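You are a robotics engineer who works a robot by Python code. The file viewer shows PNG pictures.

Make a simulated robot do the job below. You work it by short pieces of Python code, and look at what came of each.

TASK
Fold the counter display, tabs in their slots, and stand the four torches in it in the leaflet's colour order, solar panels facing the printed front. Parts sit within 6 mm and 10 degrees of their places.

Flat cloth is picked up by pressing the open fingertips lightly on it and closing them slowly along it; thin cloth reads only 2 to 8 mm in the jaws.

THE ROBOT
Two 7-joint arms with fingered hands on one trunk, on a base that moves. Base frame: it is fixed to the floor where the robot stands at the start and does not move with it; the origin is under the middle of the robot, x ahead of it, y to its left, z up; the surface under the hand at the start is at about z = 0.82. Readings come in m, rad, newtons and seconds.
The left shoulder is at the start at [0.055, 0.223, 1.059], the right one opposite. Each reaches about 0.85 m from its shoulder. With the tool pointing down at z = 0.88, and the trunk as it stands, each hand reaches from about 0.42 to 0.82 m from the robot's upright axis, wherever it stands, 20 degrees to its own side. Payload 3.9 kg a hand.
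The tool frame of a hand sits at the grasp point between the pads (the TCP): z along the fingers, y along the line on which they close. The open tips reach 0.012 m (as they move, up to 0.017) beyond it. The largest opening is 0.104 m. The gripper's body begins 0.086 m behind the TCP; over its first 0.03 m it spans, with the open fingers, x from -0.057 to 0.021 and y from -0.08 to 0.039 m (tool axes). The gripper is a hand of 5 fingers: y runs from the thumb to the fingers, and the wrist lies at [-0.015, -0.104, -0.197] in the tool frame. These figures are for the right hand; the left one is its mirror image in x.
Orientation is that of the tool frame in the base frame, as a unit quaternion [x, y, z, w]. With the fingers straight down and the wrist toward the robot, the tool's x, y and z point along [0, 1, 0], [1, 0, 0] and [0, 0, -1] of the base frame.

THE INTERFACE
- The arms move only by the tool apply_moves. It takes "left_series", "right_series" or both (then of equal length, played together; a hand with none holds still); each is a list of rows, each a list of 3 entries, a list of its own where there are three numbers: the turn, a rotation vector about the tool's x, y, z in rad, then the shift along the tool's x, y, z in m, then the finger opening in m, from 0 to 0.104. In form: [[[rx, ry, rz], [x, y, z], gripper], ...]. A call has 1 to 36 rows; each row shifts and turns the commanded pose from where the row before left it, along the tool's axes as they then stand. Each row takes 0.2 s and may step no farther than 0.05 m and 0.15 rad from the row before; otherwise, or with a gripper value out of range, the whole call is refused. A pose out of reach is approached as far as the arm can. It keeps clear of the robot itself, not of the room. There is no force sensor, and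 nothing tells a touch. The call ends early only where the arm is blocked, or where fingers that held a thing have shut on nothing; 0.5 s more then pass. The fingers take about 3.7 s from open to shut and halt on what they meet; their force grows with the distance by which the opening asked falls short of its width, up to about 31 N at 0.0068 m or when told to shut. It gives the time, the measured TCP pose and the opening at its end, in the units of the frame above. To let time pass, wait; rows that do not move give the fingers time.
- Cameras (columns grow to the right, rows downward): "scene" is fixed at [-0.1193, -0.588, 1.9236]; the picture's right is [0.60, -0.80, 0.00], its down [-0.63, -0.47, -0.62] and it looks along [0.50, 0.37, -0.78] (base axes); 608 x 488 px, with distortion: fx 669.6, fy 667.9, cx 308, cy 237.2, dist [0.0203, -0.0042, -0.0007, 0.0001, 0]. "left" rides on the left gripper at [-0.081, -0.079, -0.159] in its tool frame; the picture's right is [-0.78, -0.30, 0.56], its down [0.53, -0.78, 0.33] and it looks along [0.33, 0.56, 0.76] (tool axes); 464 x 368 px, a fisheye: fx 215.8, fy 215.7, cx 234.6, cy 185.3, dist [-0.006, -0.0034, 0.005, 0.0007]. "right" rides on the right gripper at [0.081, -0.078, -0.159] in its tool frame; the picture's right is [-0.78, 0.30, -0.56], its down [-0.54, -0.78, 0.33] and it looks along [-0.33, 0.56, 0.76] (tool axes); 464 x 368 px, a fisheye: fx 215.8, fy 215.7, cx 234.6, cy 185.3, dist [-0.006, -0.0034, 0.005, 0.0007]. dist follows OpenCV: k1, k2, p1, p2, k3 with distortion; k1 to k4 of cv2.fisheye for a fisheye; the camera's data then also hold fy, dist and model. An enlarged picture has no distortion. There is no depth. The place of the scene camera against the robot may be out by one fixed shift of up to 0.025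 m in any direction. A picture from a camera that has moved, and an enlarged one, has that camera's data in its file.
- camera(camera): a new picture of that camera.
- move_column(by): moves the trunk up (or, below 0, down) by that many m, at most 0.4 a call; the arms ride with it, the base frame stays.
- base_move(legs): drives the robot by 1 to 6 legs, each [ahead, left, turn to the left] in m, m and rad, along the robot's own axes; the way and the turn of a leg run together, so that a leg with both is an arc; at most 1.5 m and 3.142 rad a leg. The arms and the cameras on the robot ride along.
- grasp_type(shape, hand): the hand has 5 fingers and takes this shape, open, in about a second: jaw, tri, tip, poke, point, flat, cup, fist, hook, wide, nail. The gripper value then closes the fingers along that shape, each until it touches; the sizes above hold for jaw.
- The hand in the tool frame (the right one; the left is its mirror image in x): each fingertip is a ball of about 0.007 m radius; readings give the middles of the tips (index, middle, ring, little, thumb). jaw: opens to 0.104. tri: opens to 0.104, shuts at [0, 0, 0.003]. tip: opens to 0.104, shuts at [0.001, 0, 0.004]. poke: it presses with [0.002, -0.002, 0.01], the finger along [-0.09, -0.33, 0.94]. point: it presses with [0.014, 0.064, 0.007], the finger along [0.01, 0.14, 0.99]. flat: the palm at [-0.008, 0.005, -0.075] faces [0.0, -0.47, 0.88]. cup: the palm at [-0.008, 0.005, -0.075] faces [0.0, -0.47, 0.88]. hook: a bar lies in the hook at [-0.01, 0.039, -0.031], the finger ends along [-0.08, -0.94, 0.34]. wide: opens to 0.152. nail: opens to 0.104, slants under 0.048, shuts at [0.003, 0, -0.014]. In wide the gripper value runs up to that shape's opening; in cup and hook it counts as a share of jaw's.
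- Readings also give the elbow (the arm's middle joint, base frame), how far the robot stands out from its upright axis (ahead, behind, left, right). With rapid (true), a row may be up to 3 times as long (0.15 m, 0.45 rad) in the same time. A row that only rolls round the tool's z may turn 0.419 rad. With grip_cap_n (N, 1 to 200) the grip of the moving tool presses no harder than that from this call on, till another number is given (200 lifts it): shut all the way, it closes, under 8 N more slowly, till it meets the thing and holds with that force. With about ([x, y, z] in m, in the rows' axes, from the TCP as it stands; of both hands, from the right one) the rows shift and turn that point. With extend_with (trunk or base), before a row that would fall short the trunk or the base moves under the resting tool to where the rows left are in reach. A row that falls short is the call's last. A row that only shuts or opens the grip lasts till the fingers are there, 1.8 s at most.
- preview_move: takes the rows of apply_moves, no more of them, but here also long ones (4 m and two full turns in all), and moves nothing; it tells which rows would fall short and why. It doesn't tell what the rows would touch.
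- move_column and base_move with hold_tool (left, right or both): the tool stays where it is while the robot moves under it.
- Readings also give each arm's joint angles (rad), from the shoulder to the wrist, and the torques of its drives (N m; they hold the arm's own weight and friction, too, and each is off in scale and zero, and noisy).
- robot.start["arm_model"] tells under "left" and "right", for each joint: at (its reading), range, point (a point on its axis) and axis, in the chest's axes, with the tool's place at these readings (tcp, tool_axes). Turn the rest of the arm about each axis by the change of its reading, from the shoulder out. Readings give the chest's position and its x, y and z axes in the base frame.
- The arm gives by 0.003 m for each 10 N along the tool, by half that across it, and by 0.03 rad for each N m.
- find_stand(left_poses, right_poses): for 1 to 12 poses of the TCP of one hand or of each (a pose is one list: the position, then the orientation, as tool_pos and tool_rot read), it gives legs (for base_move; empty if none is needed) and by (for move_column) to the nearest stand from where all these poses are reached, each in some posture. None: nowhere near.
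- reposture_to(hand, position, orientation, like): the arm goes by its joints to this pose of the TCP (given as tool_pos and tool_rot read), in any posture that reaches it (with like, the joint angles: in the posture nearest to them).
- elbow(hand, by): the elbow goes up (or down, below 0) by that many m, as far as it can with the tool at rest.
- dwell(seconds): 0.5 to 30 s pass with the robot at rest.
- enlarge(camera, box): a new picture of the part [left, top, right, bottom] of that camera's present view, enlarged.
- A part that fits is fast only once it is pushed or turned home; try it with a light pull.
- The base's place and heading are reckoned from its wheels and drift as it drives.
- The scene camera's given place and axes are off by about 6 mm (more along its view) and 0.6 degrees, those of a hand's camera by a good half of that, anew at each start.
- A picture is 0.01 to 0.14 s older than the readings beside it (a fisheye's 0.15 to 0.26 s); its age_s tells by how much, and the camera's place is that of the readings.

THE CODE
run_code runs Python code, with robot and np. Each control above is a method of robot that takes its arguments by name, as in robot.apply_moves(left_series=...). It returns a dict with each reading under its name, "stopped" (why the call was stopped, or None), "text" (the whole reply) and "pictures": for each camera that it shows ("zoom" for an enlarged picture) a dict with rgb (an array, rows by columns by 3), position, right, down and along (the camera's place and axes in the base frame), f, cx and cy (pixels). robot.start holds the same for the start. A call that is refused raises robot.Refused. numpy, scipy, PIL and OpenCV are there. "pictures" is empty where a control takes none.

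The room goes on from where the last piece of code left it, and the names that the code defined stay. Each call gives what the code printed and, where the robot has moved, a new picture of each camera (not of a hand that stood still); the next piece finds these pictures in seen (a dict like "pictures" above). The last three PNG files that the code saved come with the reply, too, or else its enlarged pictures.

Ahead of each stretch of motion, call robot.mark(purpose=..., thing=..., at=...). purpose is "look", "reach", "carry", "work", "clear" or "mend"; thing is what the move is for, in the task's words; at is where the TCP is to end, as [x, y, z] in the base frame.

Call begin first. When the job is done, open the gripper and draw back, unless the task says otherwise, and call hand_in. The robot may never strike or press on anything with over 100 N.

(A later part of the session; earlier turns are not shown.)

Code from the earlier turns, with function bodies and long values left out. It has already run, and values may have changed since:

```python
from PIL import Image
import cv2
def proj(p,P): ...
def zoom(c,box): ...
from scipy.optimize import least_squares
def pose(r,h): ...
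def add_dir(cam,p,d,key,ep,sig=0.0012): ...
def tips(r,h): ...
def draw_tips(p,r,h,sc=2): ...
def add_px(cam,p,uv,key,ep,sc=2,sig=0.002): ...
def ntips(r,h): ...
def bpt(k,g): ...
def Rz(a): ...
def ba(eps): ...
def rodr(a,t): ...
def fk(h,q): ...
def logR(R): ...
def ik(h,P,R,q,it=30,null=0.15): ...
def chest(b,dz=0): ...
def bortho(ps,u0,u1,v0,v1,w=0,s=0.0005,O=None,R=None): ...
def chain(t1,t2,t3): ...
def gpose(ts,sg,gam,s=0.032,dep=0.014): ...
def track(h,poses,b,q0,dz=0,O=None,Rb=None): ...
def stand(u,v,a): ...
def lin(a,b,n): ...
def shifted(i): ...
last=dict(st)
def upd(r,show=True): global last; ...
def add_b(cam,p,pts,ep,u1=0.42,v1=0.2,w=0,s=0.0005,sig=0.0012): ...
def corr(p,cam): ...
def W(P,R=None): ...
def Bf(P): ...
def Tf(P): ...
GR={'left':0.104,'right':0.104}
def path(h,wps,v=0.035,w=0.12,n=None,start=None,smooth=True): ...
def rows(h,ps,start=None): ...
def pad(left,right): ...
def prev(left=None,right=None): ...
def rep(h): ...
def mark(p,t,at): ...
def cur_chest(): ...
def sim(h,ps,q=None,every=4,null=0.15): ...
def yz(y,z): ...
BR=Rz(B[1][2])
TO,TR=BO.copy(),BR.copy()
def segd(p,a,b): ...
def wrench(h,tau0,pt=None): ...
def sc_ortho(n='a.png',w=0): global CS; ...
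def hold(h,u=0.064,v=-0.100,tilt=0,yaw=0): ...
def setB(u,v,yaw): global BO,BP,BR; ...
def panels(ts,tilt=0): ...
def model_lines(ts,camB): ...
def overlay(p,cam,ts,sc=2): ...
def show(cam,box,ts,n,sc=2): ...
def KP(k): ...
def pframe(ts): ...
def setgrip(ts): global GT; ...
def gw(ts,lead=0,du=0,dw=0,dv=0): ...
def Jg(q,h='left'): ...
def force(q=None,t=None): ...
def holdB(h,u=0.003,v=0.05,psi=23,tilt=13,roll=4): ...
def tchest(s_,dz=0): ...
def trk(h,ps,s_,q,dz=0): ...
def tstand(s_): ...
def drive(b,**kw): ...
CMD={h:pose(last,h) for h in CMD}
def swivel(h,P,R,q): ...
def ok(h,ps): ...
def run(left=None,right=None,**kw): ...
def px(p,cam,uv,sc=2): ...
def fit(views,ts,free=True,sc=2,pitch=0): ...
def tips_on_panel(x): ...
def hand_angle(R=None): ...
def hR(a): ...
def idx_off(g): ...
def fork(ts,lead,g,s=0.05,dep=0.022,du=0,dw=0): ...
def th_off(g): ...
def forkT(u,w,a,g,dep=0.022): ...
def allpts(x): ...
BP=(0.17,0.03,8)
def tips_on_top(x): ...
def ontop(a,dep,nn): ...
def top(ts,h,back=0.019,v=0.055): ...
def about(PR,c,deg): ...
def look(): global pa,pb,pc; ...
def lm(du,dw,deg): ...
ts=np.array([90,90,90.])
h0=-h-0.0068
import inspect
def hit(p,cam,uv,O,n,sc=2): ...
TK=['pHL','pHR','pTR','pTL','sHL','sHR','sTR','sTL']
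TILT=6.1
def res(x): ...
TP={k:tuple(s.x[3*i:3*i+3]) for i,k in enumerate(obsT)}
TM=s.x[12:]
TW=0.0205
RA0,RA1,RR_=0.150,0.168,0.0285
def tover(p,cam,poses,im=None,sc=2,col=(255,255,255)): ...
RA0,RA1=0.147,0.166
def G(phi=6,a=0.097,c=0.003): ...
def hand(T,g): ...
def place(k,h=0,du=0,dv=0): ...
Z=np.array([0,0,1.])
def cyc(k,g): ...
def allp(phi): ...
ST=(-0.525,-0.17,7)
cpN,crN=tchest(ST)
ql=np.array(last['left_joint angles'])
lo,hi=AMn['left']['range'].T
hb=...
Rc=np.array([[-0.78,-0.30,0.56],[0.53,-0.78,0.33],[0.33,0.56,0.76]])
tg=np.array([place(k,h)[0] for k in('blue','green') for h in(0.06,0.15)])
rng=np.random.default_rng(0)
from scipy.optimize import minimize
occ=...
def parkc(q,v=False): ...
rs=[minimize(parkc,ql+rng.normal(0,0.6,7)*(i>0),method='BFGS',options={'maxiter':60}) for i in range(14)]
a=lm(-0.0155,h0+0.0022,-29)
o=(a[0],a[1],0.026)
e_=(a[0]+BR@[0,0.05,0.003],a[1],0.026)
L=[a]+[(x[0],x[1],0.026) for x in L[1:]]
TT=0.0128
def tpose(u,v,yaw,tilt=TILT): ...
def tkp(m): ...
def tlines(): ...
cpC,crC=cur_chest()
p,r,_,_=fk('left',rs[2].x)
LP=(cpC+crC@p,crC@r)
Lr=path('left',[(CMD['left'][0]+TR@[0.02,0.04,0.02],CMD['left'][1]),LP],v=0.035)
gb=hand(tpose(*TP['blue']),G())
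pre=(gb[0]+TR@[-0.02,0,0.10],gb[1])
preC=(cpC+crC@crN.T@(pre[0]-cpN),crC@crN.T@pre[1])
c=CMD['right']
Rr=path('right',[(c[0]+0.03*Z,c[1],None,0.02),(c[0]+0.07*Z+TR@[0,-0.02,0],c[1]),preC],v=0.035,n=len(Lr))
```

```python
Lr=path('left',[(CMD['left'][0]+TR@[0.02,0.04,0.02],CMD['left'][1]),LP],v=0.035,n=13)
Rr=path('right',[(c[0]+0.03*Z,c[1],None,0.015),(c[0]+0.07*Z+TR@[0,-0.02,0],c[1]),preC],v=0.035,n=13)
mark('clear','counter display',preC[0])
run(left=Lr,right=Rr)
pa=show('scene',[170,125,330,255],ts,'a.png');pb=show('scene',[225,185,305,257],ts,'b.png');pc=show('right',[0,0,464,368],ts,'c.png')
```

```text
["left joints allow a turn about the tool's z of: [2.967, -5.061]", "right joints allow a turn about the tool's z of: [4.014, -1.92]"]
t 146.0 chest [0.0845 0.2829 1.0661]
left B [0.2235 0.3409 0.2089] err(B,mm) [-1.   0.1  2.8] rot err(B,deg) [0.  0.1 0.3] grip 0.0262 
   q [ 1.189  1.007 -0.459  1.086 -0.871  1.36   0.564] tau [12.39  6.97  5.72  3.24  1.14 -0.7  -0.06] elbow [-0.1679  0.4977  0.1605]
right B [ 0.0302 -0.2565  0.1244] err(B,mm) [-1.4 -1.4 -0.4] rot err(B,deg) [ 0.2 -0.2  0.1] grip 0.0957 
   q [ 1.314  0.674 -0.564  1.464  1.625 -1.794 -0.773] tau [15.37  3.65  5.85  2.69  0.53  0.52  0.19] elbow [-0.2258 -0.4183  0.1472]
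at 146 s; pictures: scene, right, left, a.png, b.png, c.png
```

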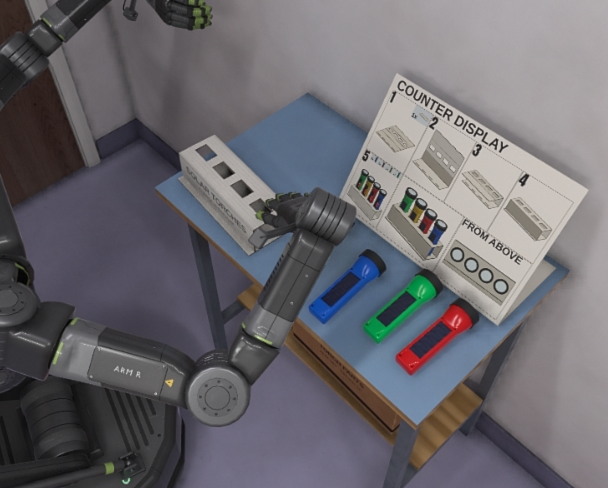

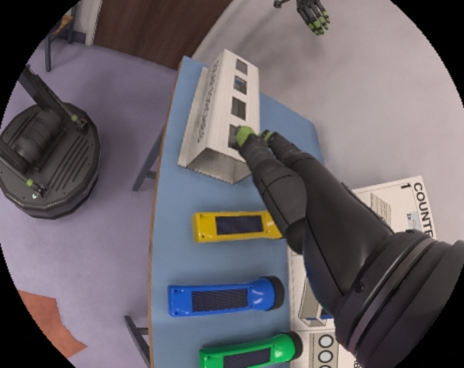

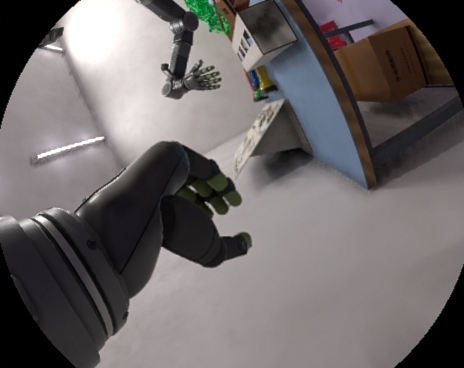

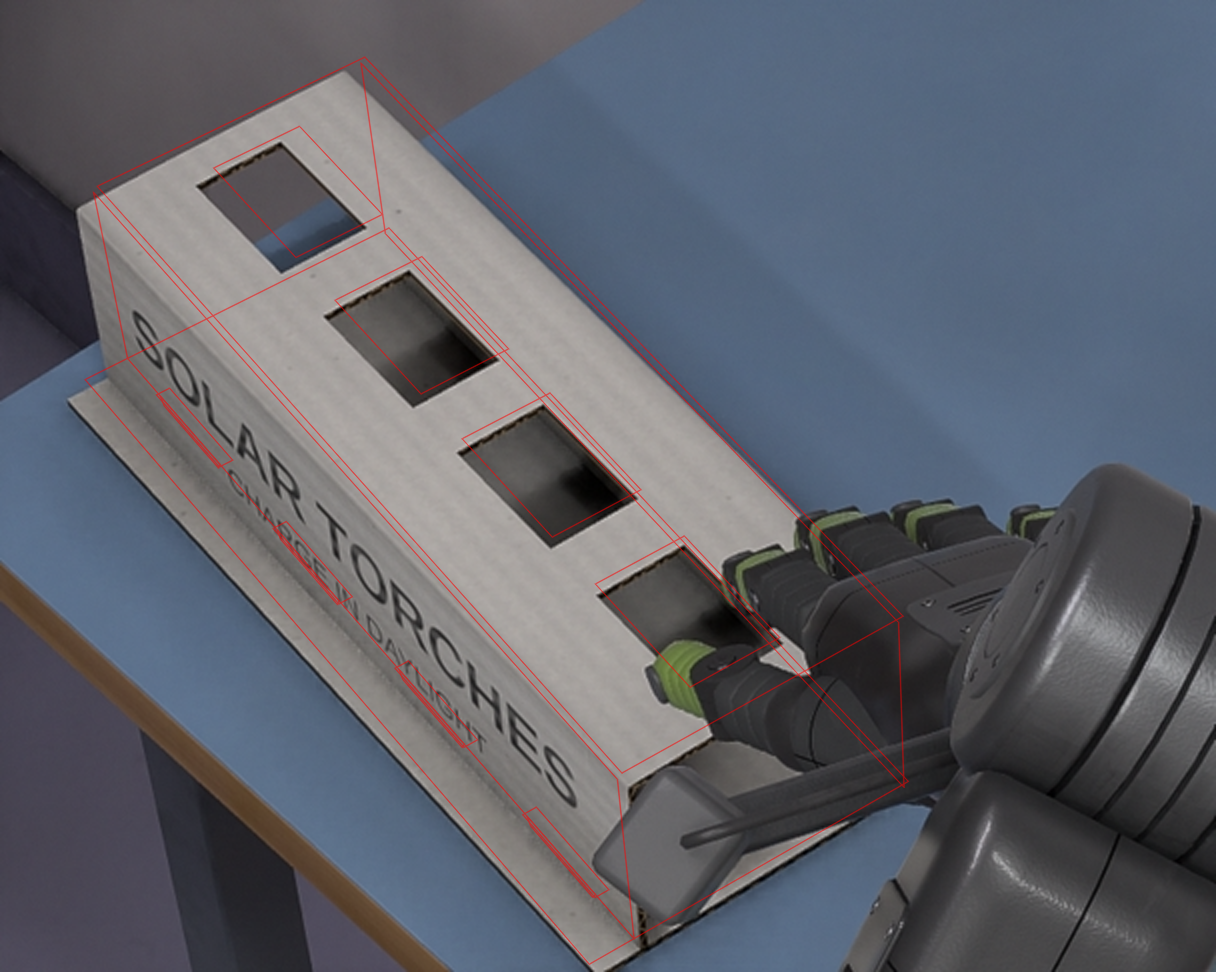

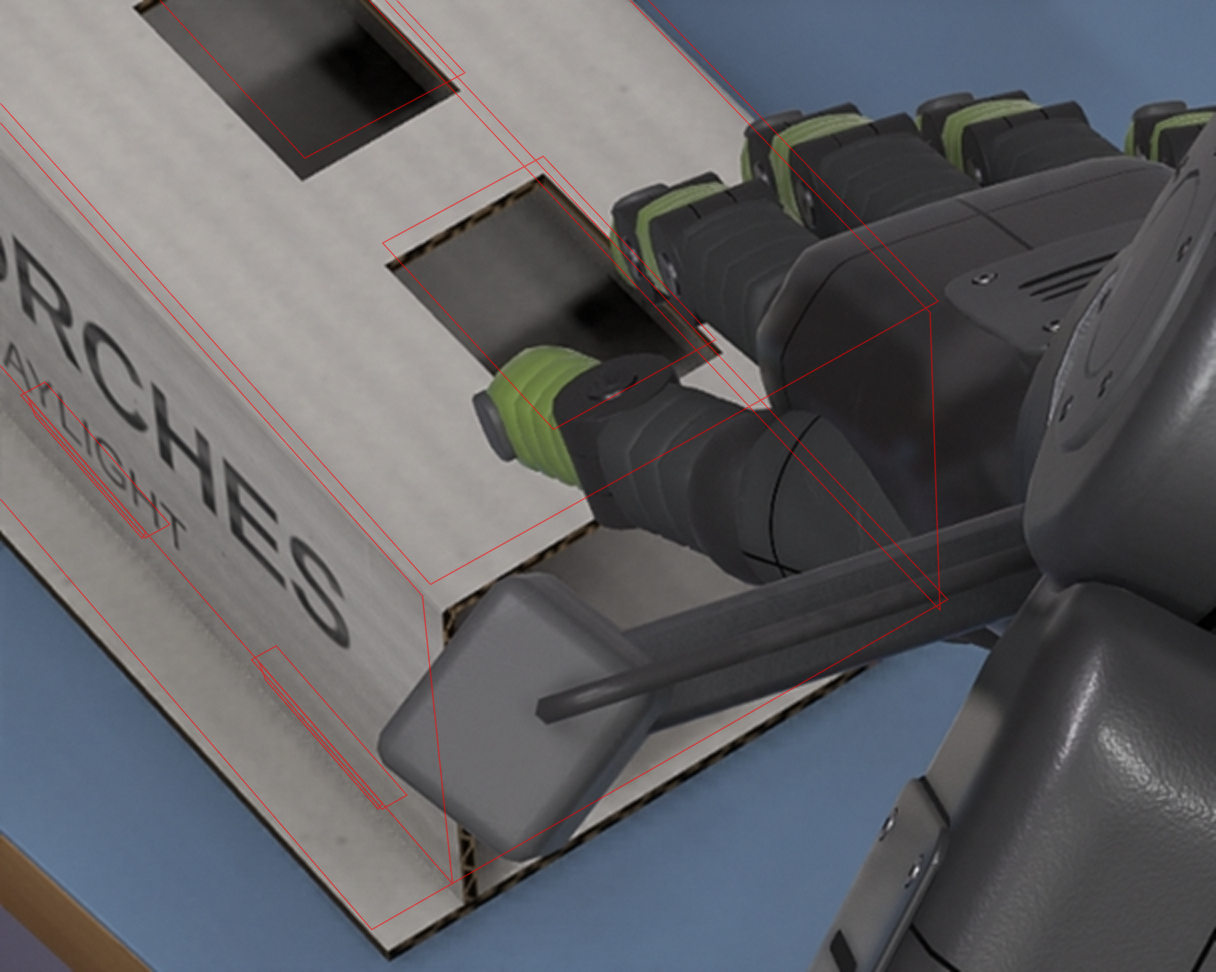

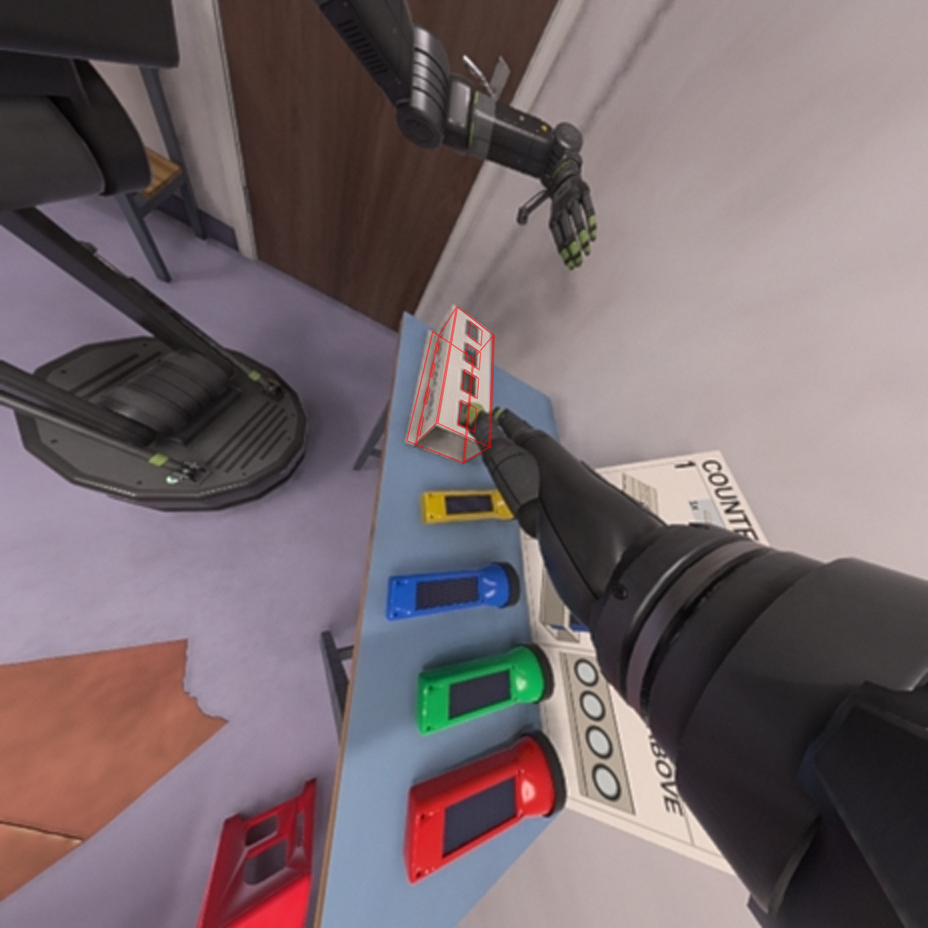

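```python
x=fit([(pa,'scene',{'h3':(281.75,207.5),'h2':(411.75,338.25),'h1':(547.75,475.5),'h0':(690,619.5),'NL':(67,401)}),(pb,'scene',{'NR':(387,950)})],ts,free=False)
setB(x[0],x[1],x[5])
Ra=zoom('right',[155,195,305,368]);Rb=zoom('right',[165,40,285,190])
ps_=[tpose(*TP[k]) for k in TP]
Image.fromarray(tover(Ra,'right',ps_)).save('a.png');Image.fromarray(overlay(Rb,'right',ts)).save('b.png');La=show('left',[220,0,310,80],ts,'c.png')
```

```text
uvw [-0.026   0.0069  0.    ] roll,pitch,yaw [ 0.    0.   -5.23] angles [89.5 91.2 90. ] rms 0.05
at 146 s; pictures: a.png, b.png, c.png
```

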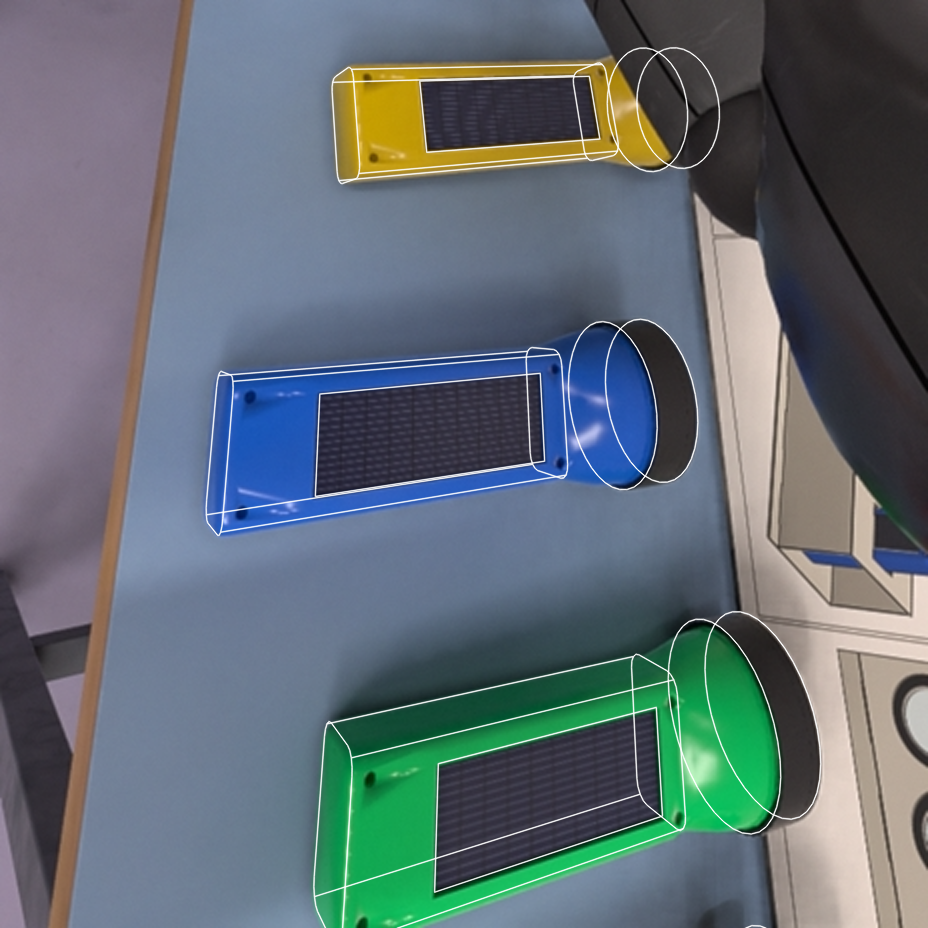

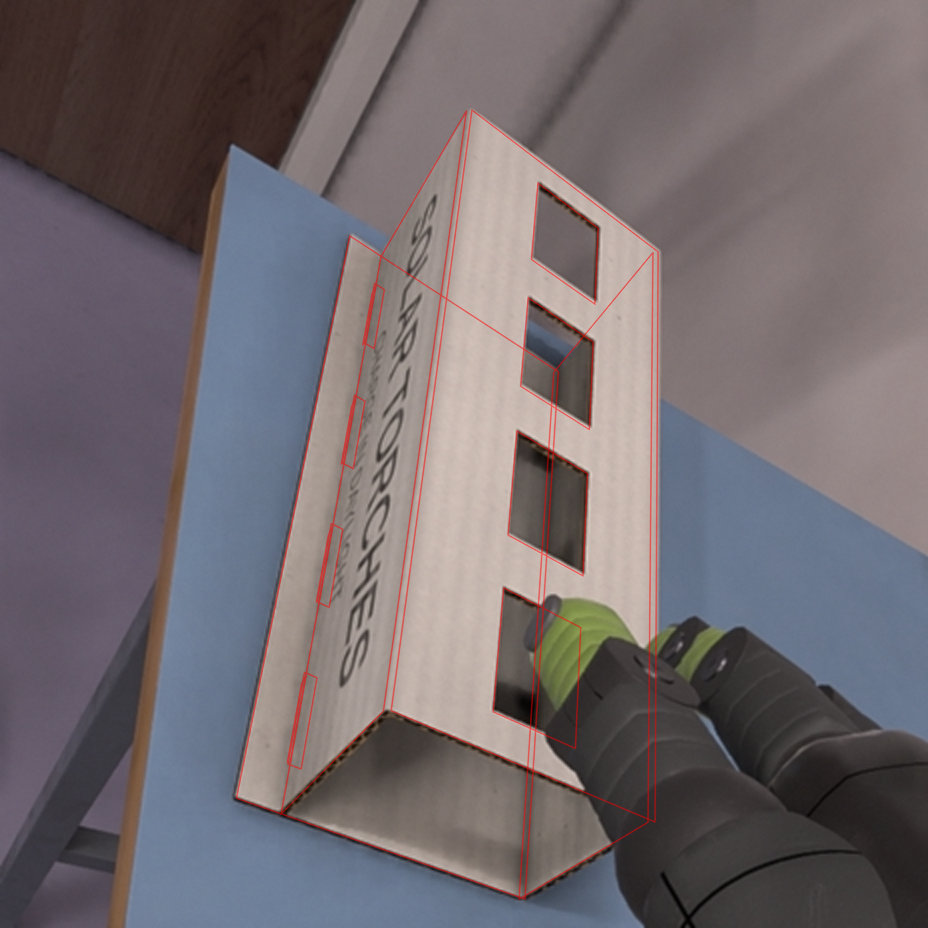

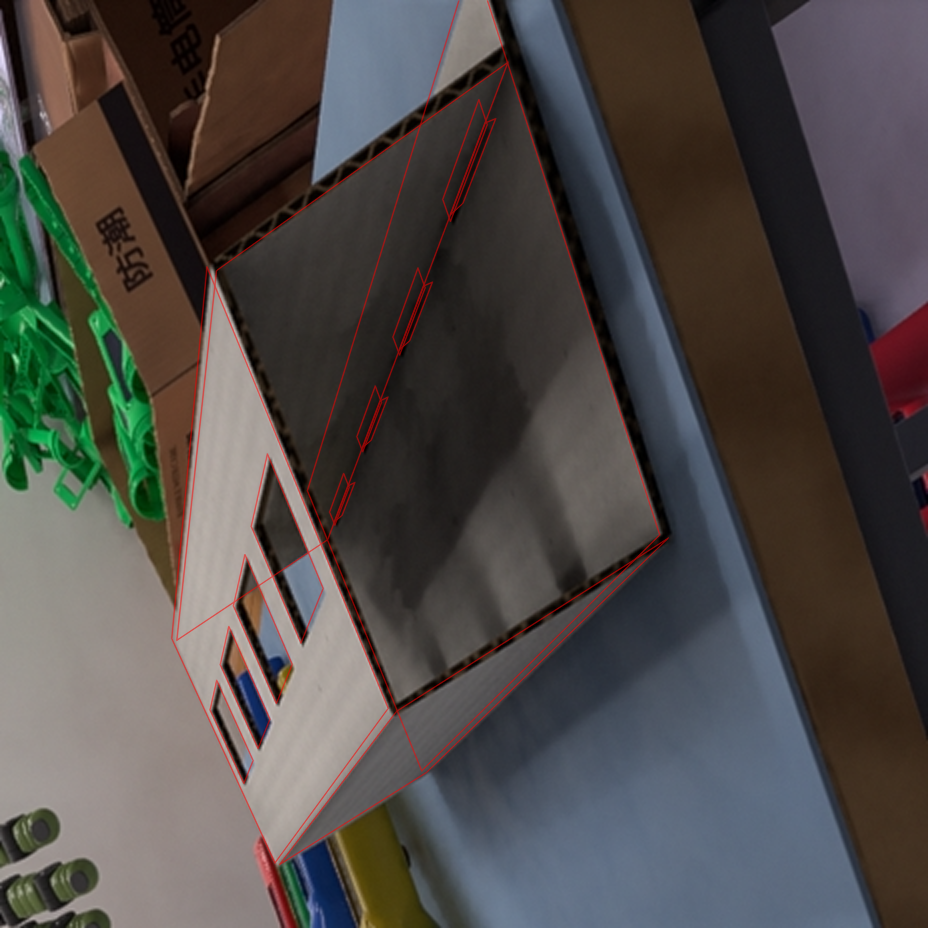

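```python
mark('reach','blue torch',gb[0])
r=drive(tstand(ST))
r=upd(robot.grasp_type(shape='jaw',hand='right'),False)
for h in('left','right'):CMD[h]=pose(last,h)
GR['right']=0.104
print(last['right_fingertips'],Tf(CMD['right'][0]),Tf(CMD['left'][0]))
Ra=zoom('right',[110,130,290,368]);Rb=zoom('right',[140,20,280,160])
ps_=[tpose(*TP[k]) for k in TP]
Image.fromarray(tover(Ra,'right',ps_)).save('a.png');Image.fromarray(overlay(Rb,'right',ts)).save('b.png');La=show('left',[190,10,300,120],ts,'c.png')
```

```text
t: 148.4
left_tool_pos: [0.6192, 0.3717, 1.0296]
left_tool_rot: [0.753, -0.186, 0.615, 0.143]
left_grip_width: 0.0262
left_shape: jaw
left_fingertips: [[-0.0064, 0.0207, 0.0042], [0.0107, 0.0204, 0.0045], [0.0273, 0.0209, 0.0004], [0.0437, 0.0229, -0.0123], [-0.0002, -0.0212, 0.0038]]
left_joint angles: [1.187, 1.009, -0.457, 1.087, -0.869, 1.358, 0.564]
left_joint torques: [12.66, 6.9, 5.49, 2.76, 1.04, -0.71, -0.06]
left_elbow: [0.2172, 0.4943, 0.9815]
right_tool_pos: [0.4781, -0.2408, 0.9478]
right_tool_rot: [0.088, 0.996, -0.002, 0.003]
right_grip_width: 0.0957
right_shape: flat
right_fingertips: [[0.0121, 0.0959, -0.0251], [-0.0109, 0.1058, -0.0193], [-0.0323, 0.0966, -0.0247], [-0.0545, 0.0762, -0.0362], [0.0401, 0.0566, -0.047]]
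right_joint angles: [1.316, 0.672, -0.567, 1.461, 1.621, -1.798, -0.773]
right_joint torques: [15.41, 2.98, 5.96, 2.01, 0.47, 0.6, 0.11]
right_elbow: [0.2384, -0.4242, 0.9705]
trunk travel left (down, up): [-0.183, 0.208]
robot x, y, heading: [-0.0357, 0.0154, -0.068]
stands out: [0.652, 0.42, 0.627, 0.496]
chest position: [-0.0186, 0.0156, 1.0655]
chest axes: [[0.9854, -0.0679, -0.1562], [0.0687, 0.9976, -0.0003], [0.1558, -0.0104, 0.9877]]
[[0.0054, 0.0593, 0.002], [-0.0115, 0.0607, 0.004], [-0.0271, 0.0645, -0.0013], [-0.0453, 0.0613, -0.0229], [0.0093, -0.0511, 0.0045]] [ 0.0237 -0.3388  0.125 ] [0.0549 0.2889 0.2065]
at 149 s; pictures: scene, right, left, a.png, b.png, c.png
```

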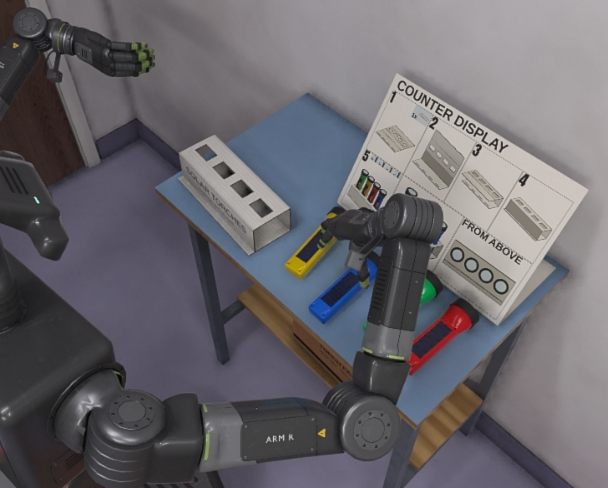

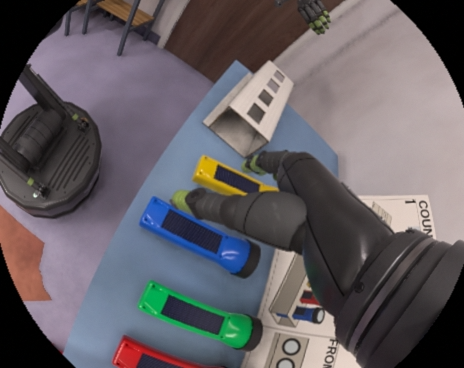

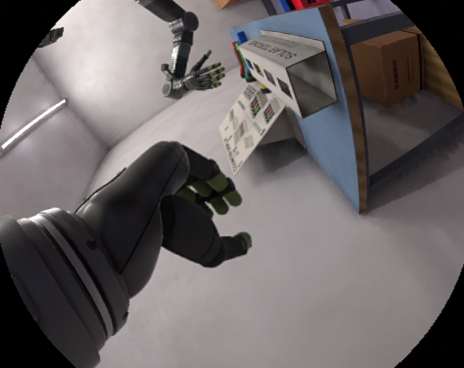

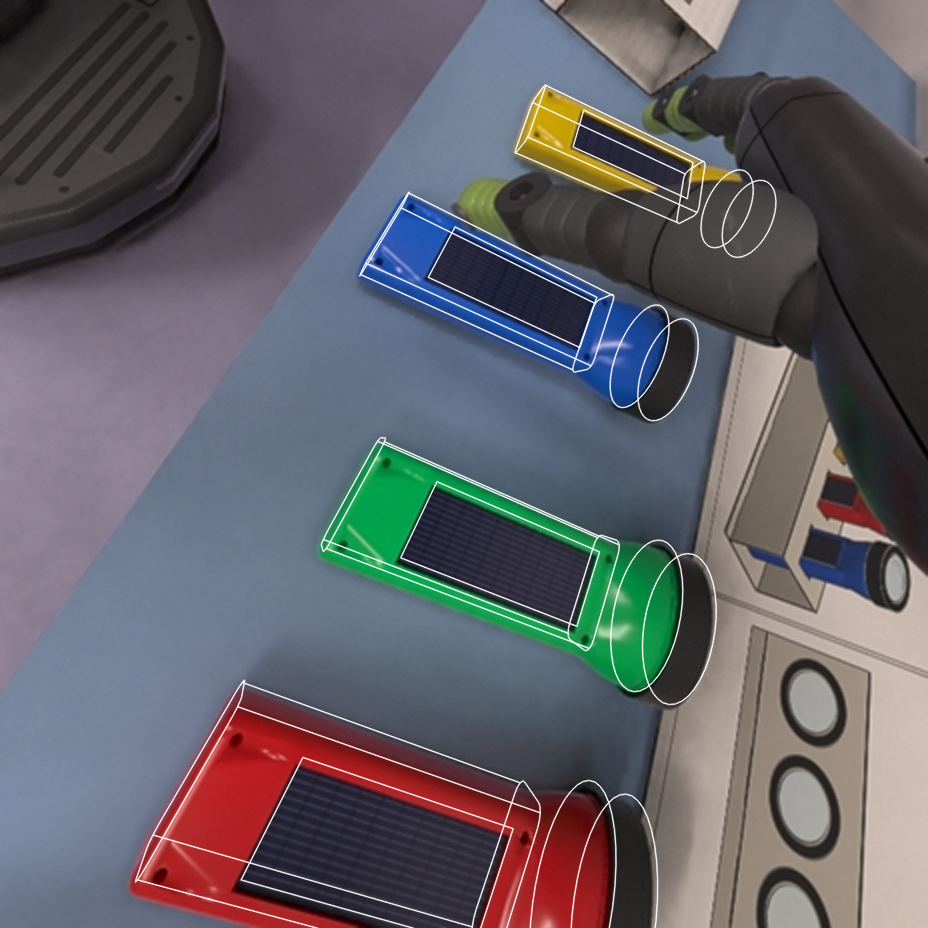

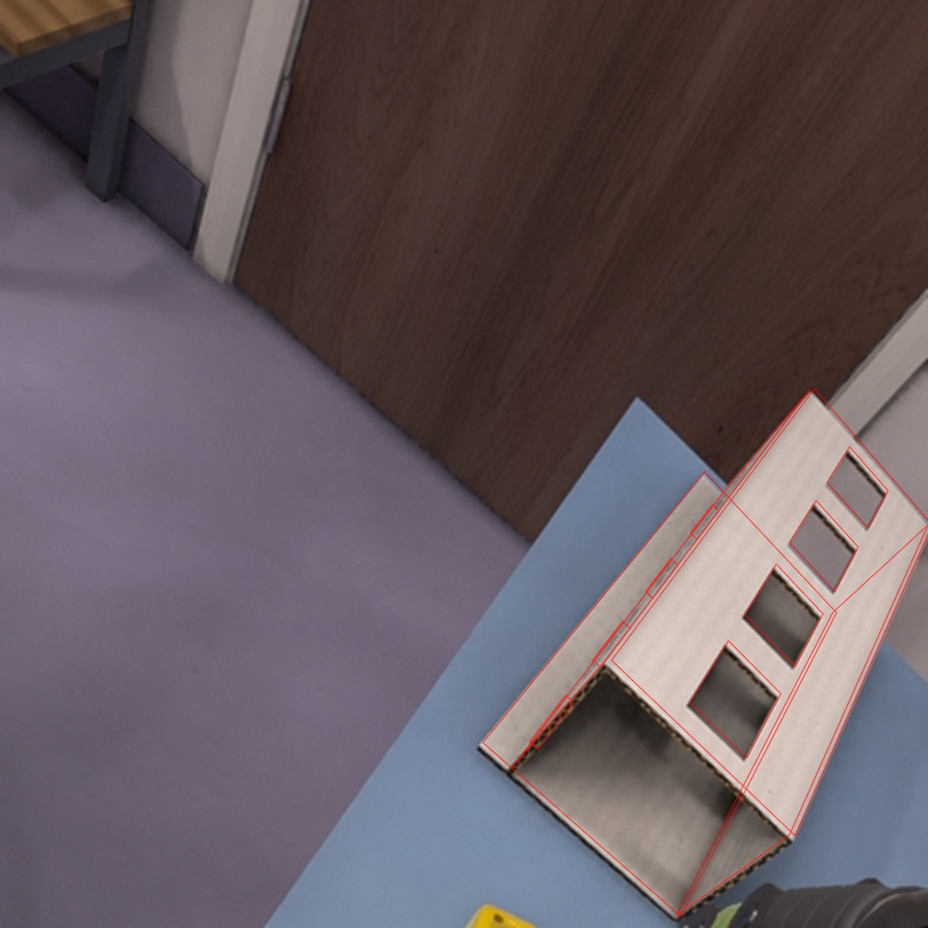

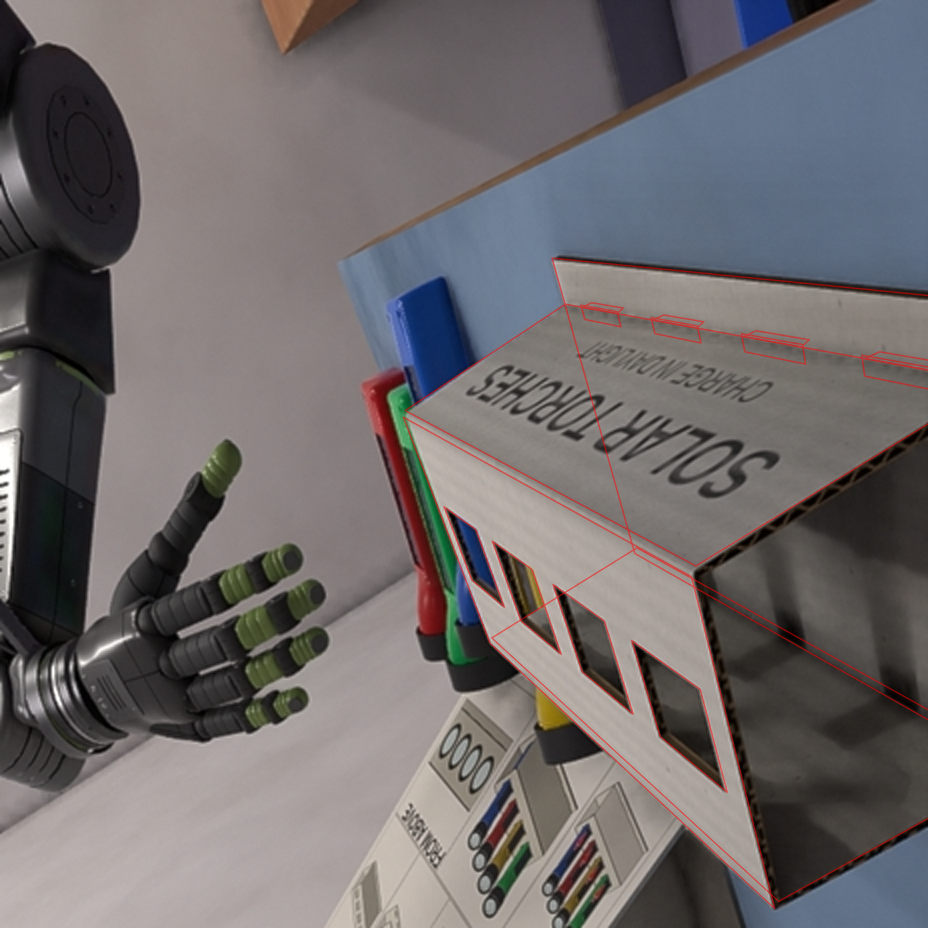

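```python
def tk(k,n): O,R=tpose(*TP[k]);return Tf(O+R@tkp(TM)[TK.index(n)])
ob=[(tk('blue','sTL'),(411,206)),(tk('blue','sTR'),(378,261)),(tk('blue','sHR'),(587,356)),(tk('blue','sHL'),(606,302)),(tk('green','sTL'),(386,463)),(tk('green','sTR'),(343,544)),(tk('green','sHL'),(608,559)),(tk('green','sHR'),(585,639)),(tk('red','sTL'),(236,740)),(tk('red','sTR'),(160,875)),(tk('red','sHL'),(525,838)),(tk('yellow','sTL'),(549,95)),(tk('yellow','sTR'),(537,134))]
X=np.array([o[0] for o in ob]);UV=np.array([o[1] for o in ob]);q=corr(Ra,'right')
def res(x): return np.r_[(((proj(q,TO+(X@Rz(x[3]).T+x[:3])@TR.T)+.5)*2-.5)-UV).ravel(),x[2]*2000]
s=least_squares(res,np.zeros(4),x_scale=0.001);print(s.x,np.degrees(s.x[3]),np.sqrt(np.mean(s.fun**2)))
TO=TO+TR@[s.x[0],s.x[1],0];TR=TR@Rz(s.x[3]);setB(*BP)
ps_=[tpose(*TP[k]) for k in TP]
Image.fromarray(tover(Ra,'right',ps_)).save('a.png');Image.fromarray(overlay(Rb,'right',ts)).save('b.png');Image.fromarray(overlay(La,'left',ts)).save('c.png')
gb=hand(tpose(*TP['blue']),G())
Rr=path('right',[(gb[0]+0.05*Z,gb[1],0.07),(gb[0],gb[1],0.07,0.02)]);print(len(Rr));sim('right',Rr,null=0.03)
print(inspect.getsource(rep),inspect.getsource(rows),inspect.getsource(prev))
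```

```text
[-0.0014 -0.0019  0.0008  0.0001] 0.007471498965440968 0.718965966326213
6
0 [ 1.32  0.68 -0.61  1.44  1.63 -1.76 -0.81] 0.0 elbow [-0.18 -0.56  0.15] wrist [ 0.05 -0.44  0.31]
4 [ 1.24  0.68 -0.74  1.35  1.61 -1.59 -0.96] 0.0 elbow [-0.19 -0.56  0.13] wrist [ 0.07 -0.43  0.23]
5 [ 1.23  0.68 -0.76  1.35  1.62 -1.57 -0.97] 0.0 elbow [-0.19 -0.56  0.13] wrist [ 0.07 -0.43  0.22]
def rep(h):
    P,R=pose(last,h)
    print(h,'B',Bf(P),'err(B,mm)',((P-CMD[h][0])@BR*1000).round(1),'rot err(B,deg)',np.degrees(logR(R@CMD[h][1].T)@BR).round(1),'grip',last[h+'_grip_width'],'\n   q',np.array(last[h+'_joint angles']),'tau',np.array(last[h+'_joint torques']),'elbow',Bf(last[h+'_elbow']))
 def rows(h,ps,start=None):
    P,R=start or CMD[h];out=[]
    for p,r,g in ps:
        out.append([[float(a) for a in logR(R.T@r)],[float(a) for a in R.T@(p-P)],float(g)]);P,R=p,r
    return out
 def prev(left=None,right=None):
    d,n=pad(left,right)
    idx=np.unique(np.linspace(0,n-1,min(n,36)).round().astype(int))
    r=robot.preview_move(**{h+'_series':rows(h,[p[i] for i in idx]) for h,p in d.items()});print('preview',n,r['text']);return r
at 149 s; pictures: a.png, b.png, c.png
```

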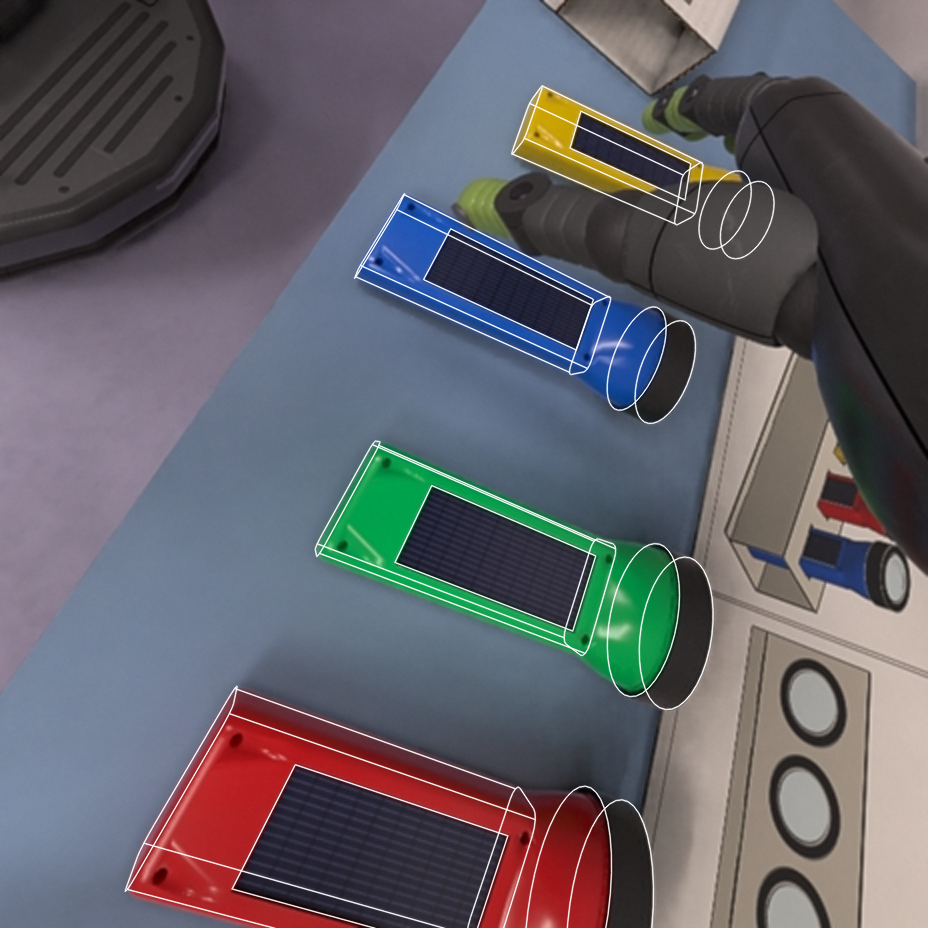

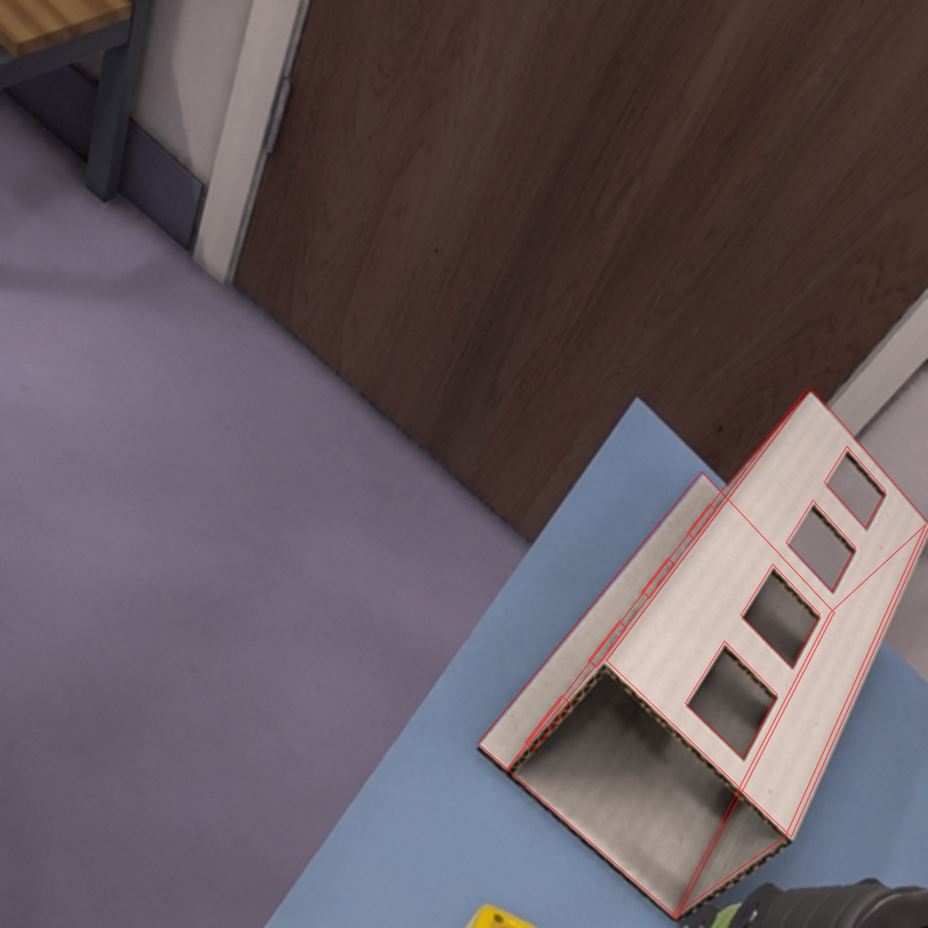

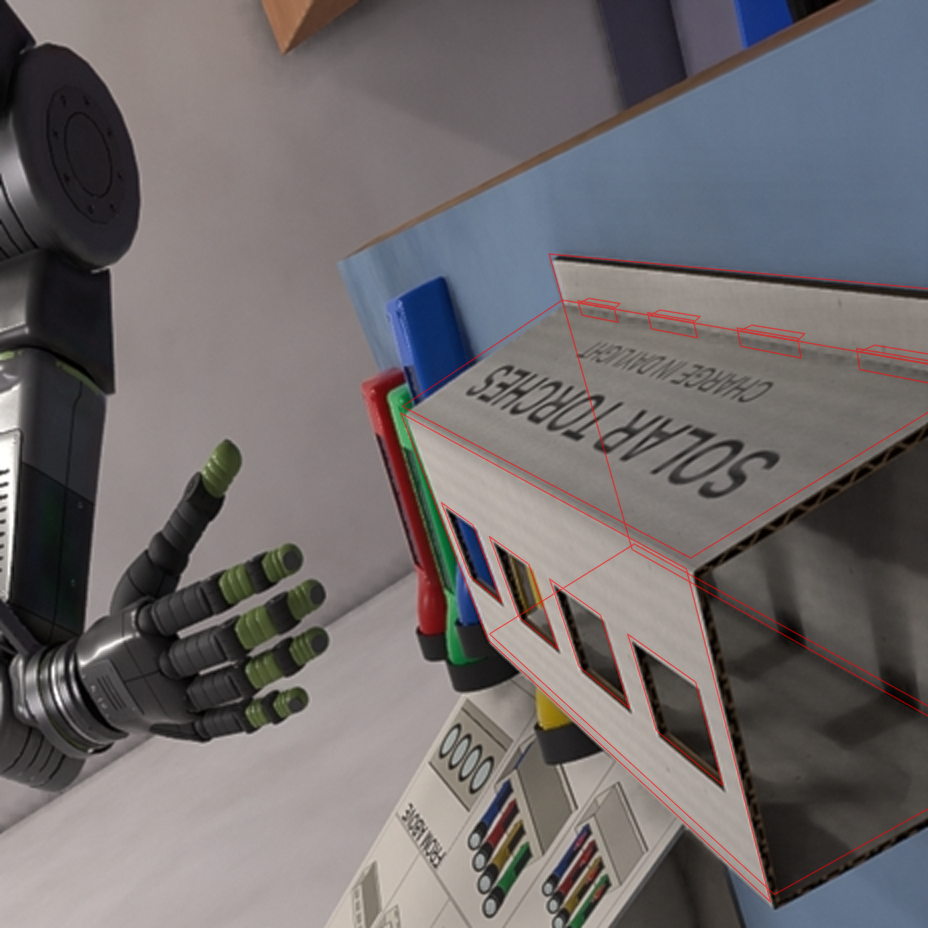

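```python
TO=TO+TR@[0.0013,0.0003,0];setB(*BP)
g0=G(6,0.096,0.003)
gb=hand(tpose(*TP['blue']),g0)
Rr=path('right',[(gb[0]+0.05*Z,gb[1],0.062),(gb[0],gb[1],0.062,0.02)],n=8)
mark('reach','blue torch',gb[0])
if ok('right',Rr): run(right=Rr+[(gb[0],gb[1],0.0)],grip_cap_n=15)
def tloc(T):
    print('tips in torch frame',((tips(last,'right')-T[0])@T[1]).round(4))
print(last['right_fingertips']);tloc(tpose(*TP['blue']))
ps_=[tpose(*TP[k]) for k in TP]
Ra=zoom('right',[100,100,310,260]);Image.fromarray(tover(Ra,'right',ps_)).save('a.png')
Sa=zoom('scene',[295,243,400,327]);Image.fromarray(tover(Sa,'scene',ps_)).save('b.png')
```

```text
sim right 0.0 [ 1.25  0.7  -0.79  1.35  1.64 -1.55 -0.97]
["right joints allow a turn about the tool's z of: [3.84, -1.92]"]
t 153.8 chest [-0.0183  0.0161  1.0655]
right B [ 0.1082 -0.3221  0.0214] err(B,mm) [ 1.1  1.5 -1.3] rot err(B,deg) [ 0.1  0.2 -0.2] grip 0.0369 
   q [ 1.173  0.614 -0.618  1.342  1.515 -1.649 -0.962] tau [16.48  3.79  5.81  3.24  0.54  0.36  0.08] elbow [-0.1132 -0.5632  0.1065]
[[0.0059, 0.0237, 0.0033], [-0.0117, 0.0242, 0.0038], [-0.0272, 0.0246, 0.0], [-0.0422, 0.0391, -0.0118], [0.0003, -0.0289, 0.0026]]
tips in torch frame [[ 0.091   0.0251 -0.001 ]
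 [ 0.1085  0.0255 -0.0034]
 [ 0.1243  0.0259 -0.0013]
 [ 0.1405  0.0403  0.0088]
 [ 0.0965 -0.0275 -0.001 ]]
at 154 s; pictures: scene, right, a.png, b.png
```

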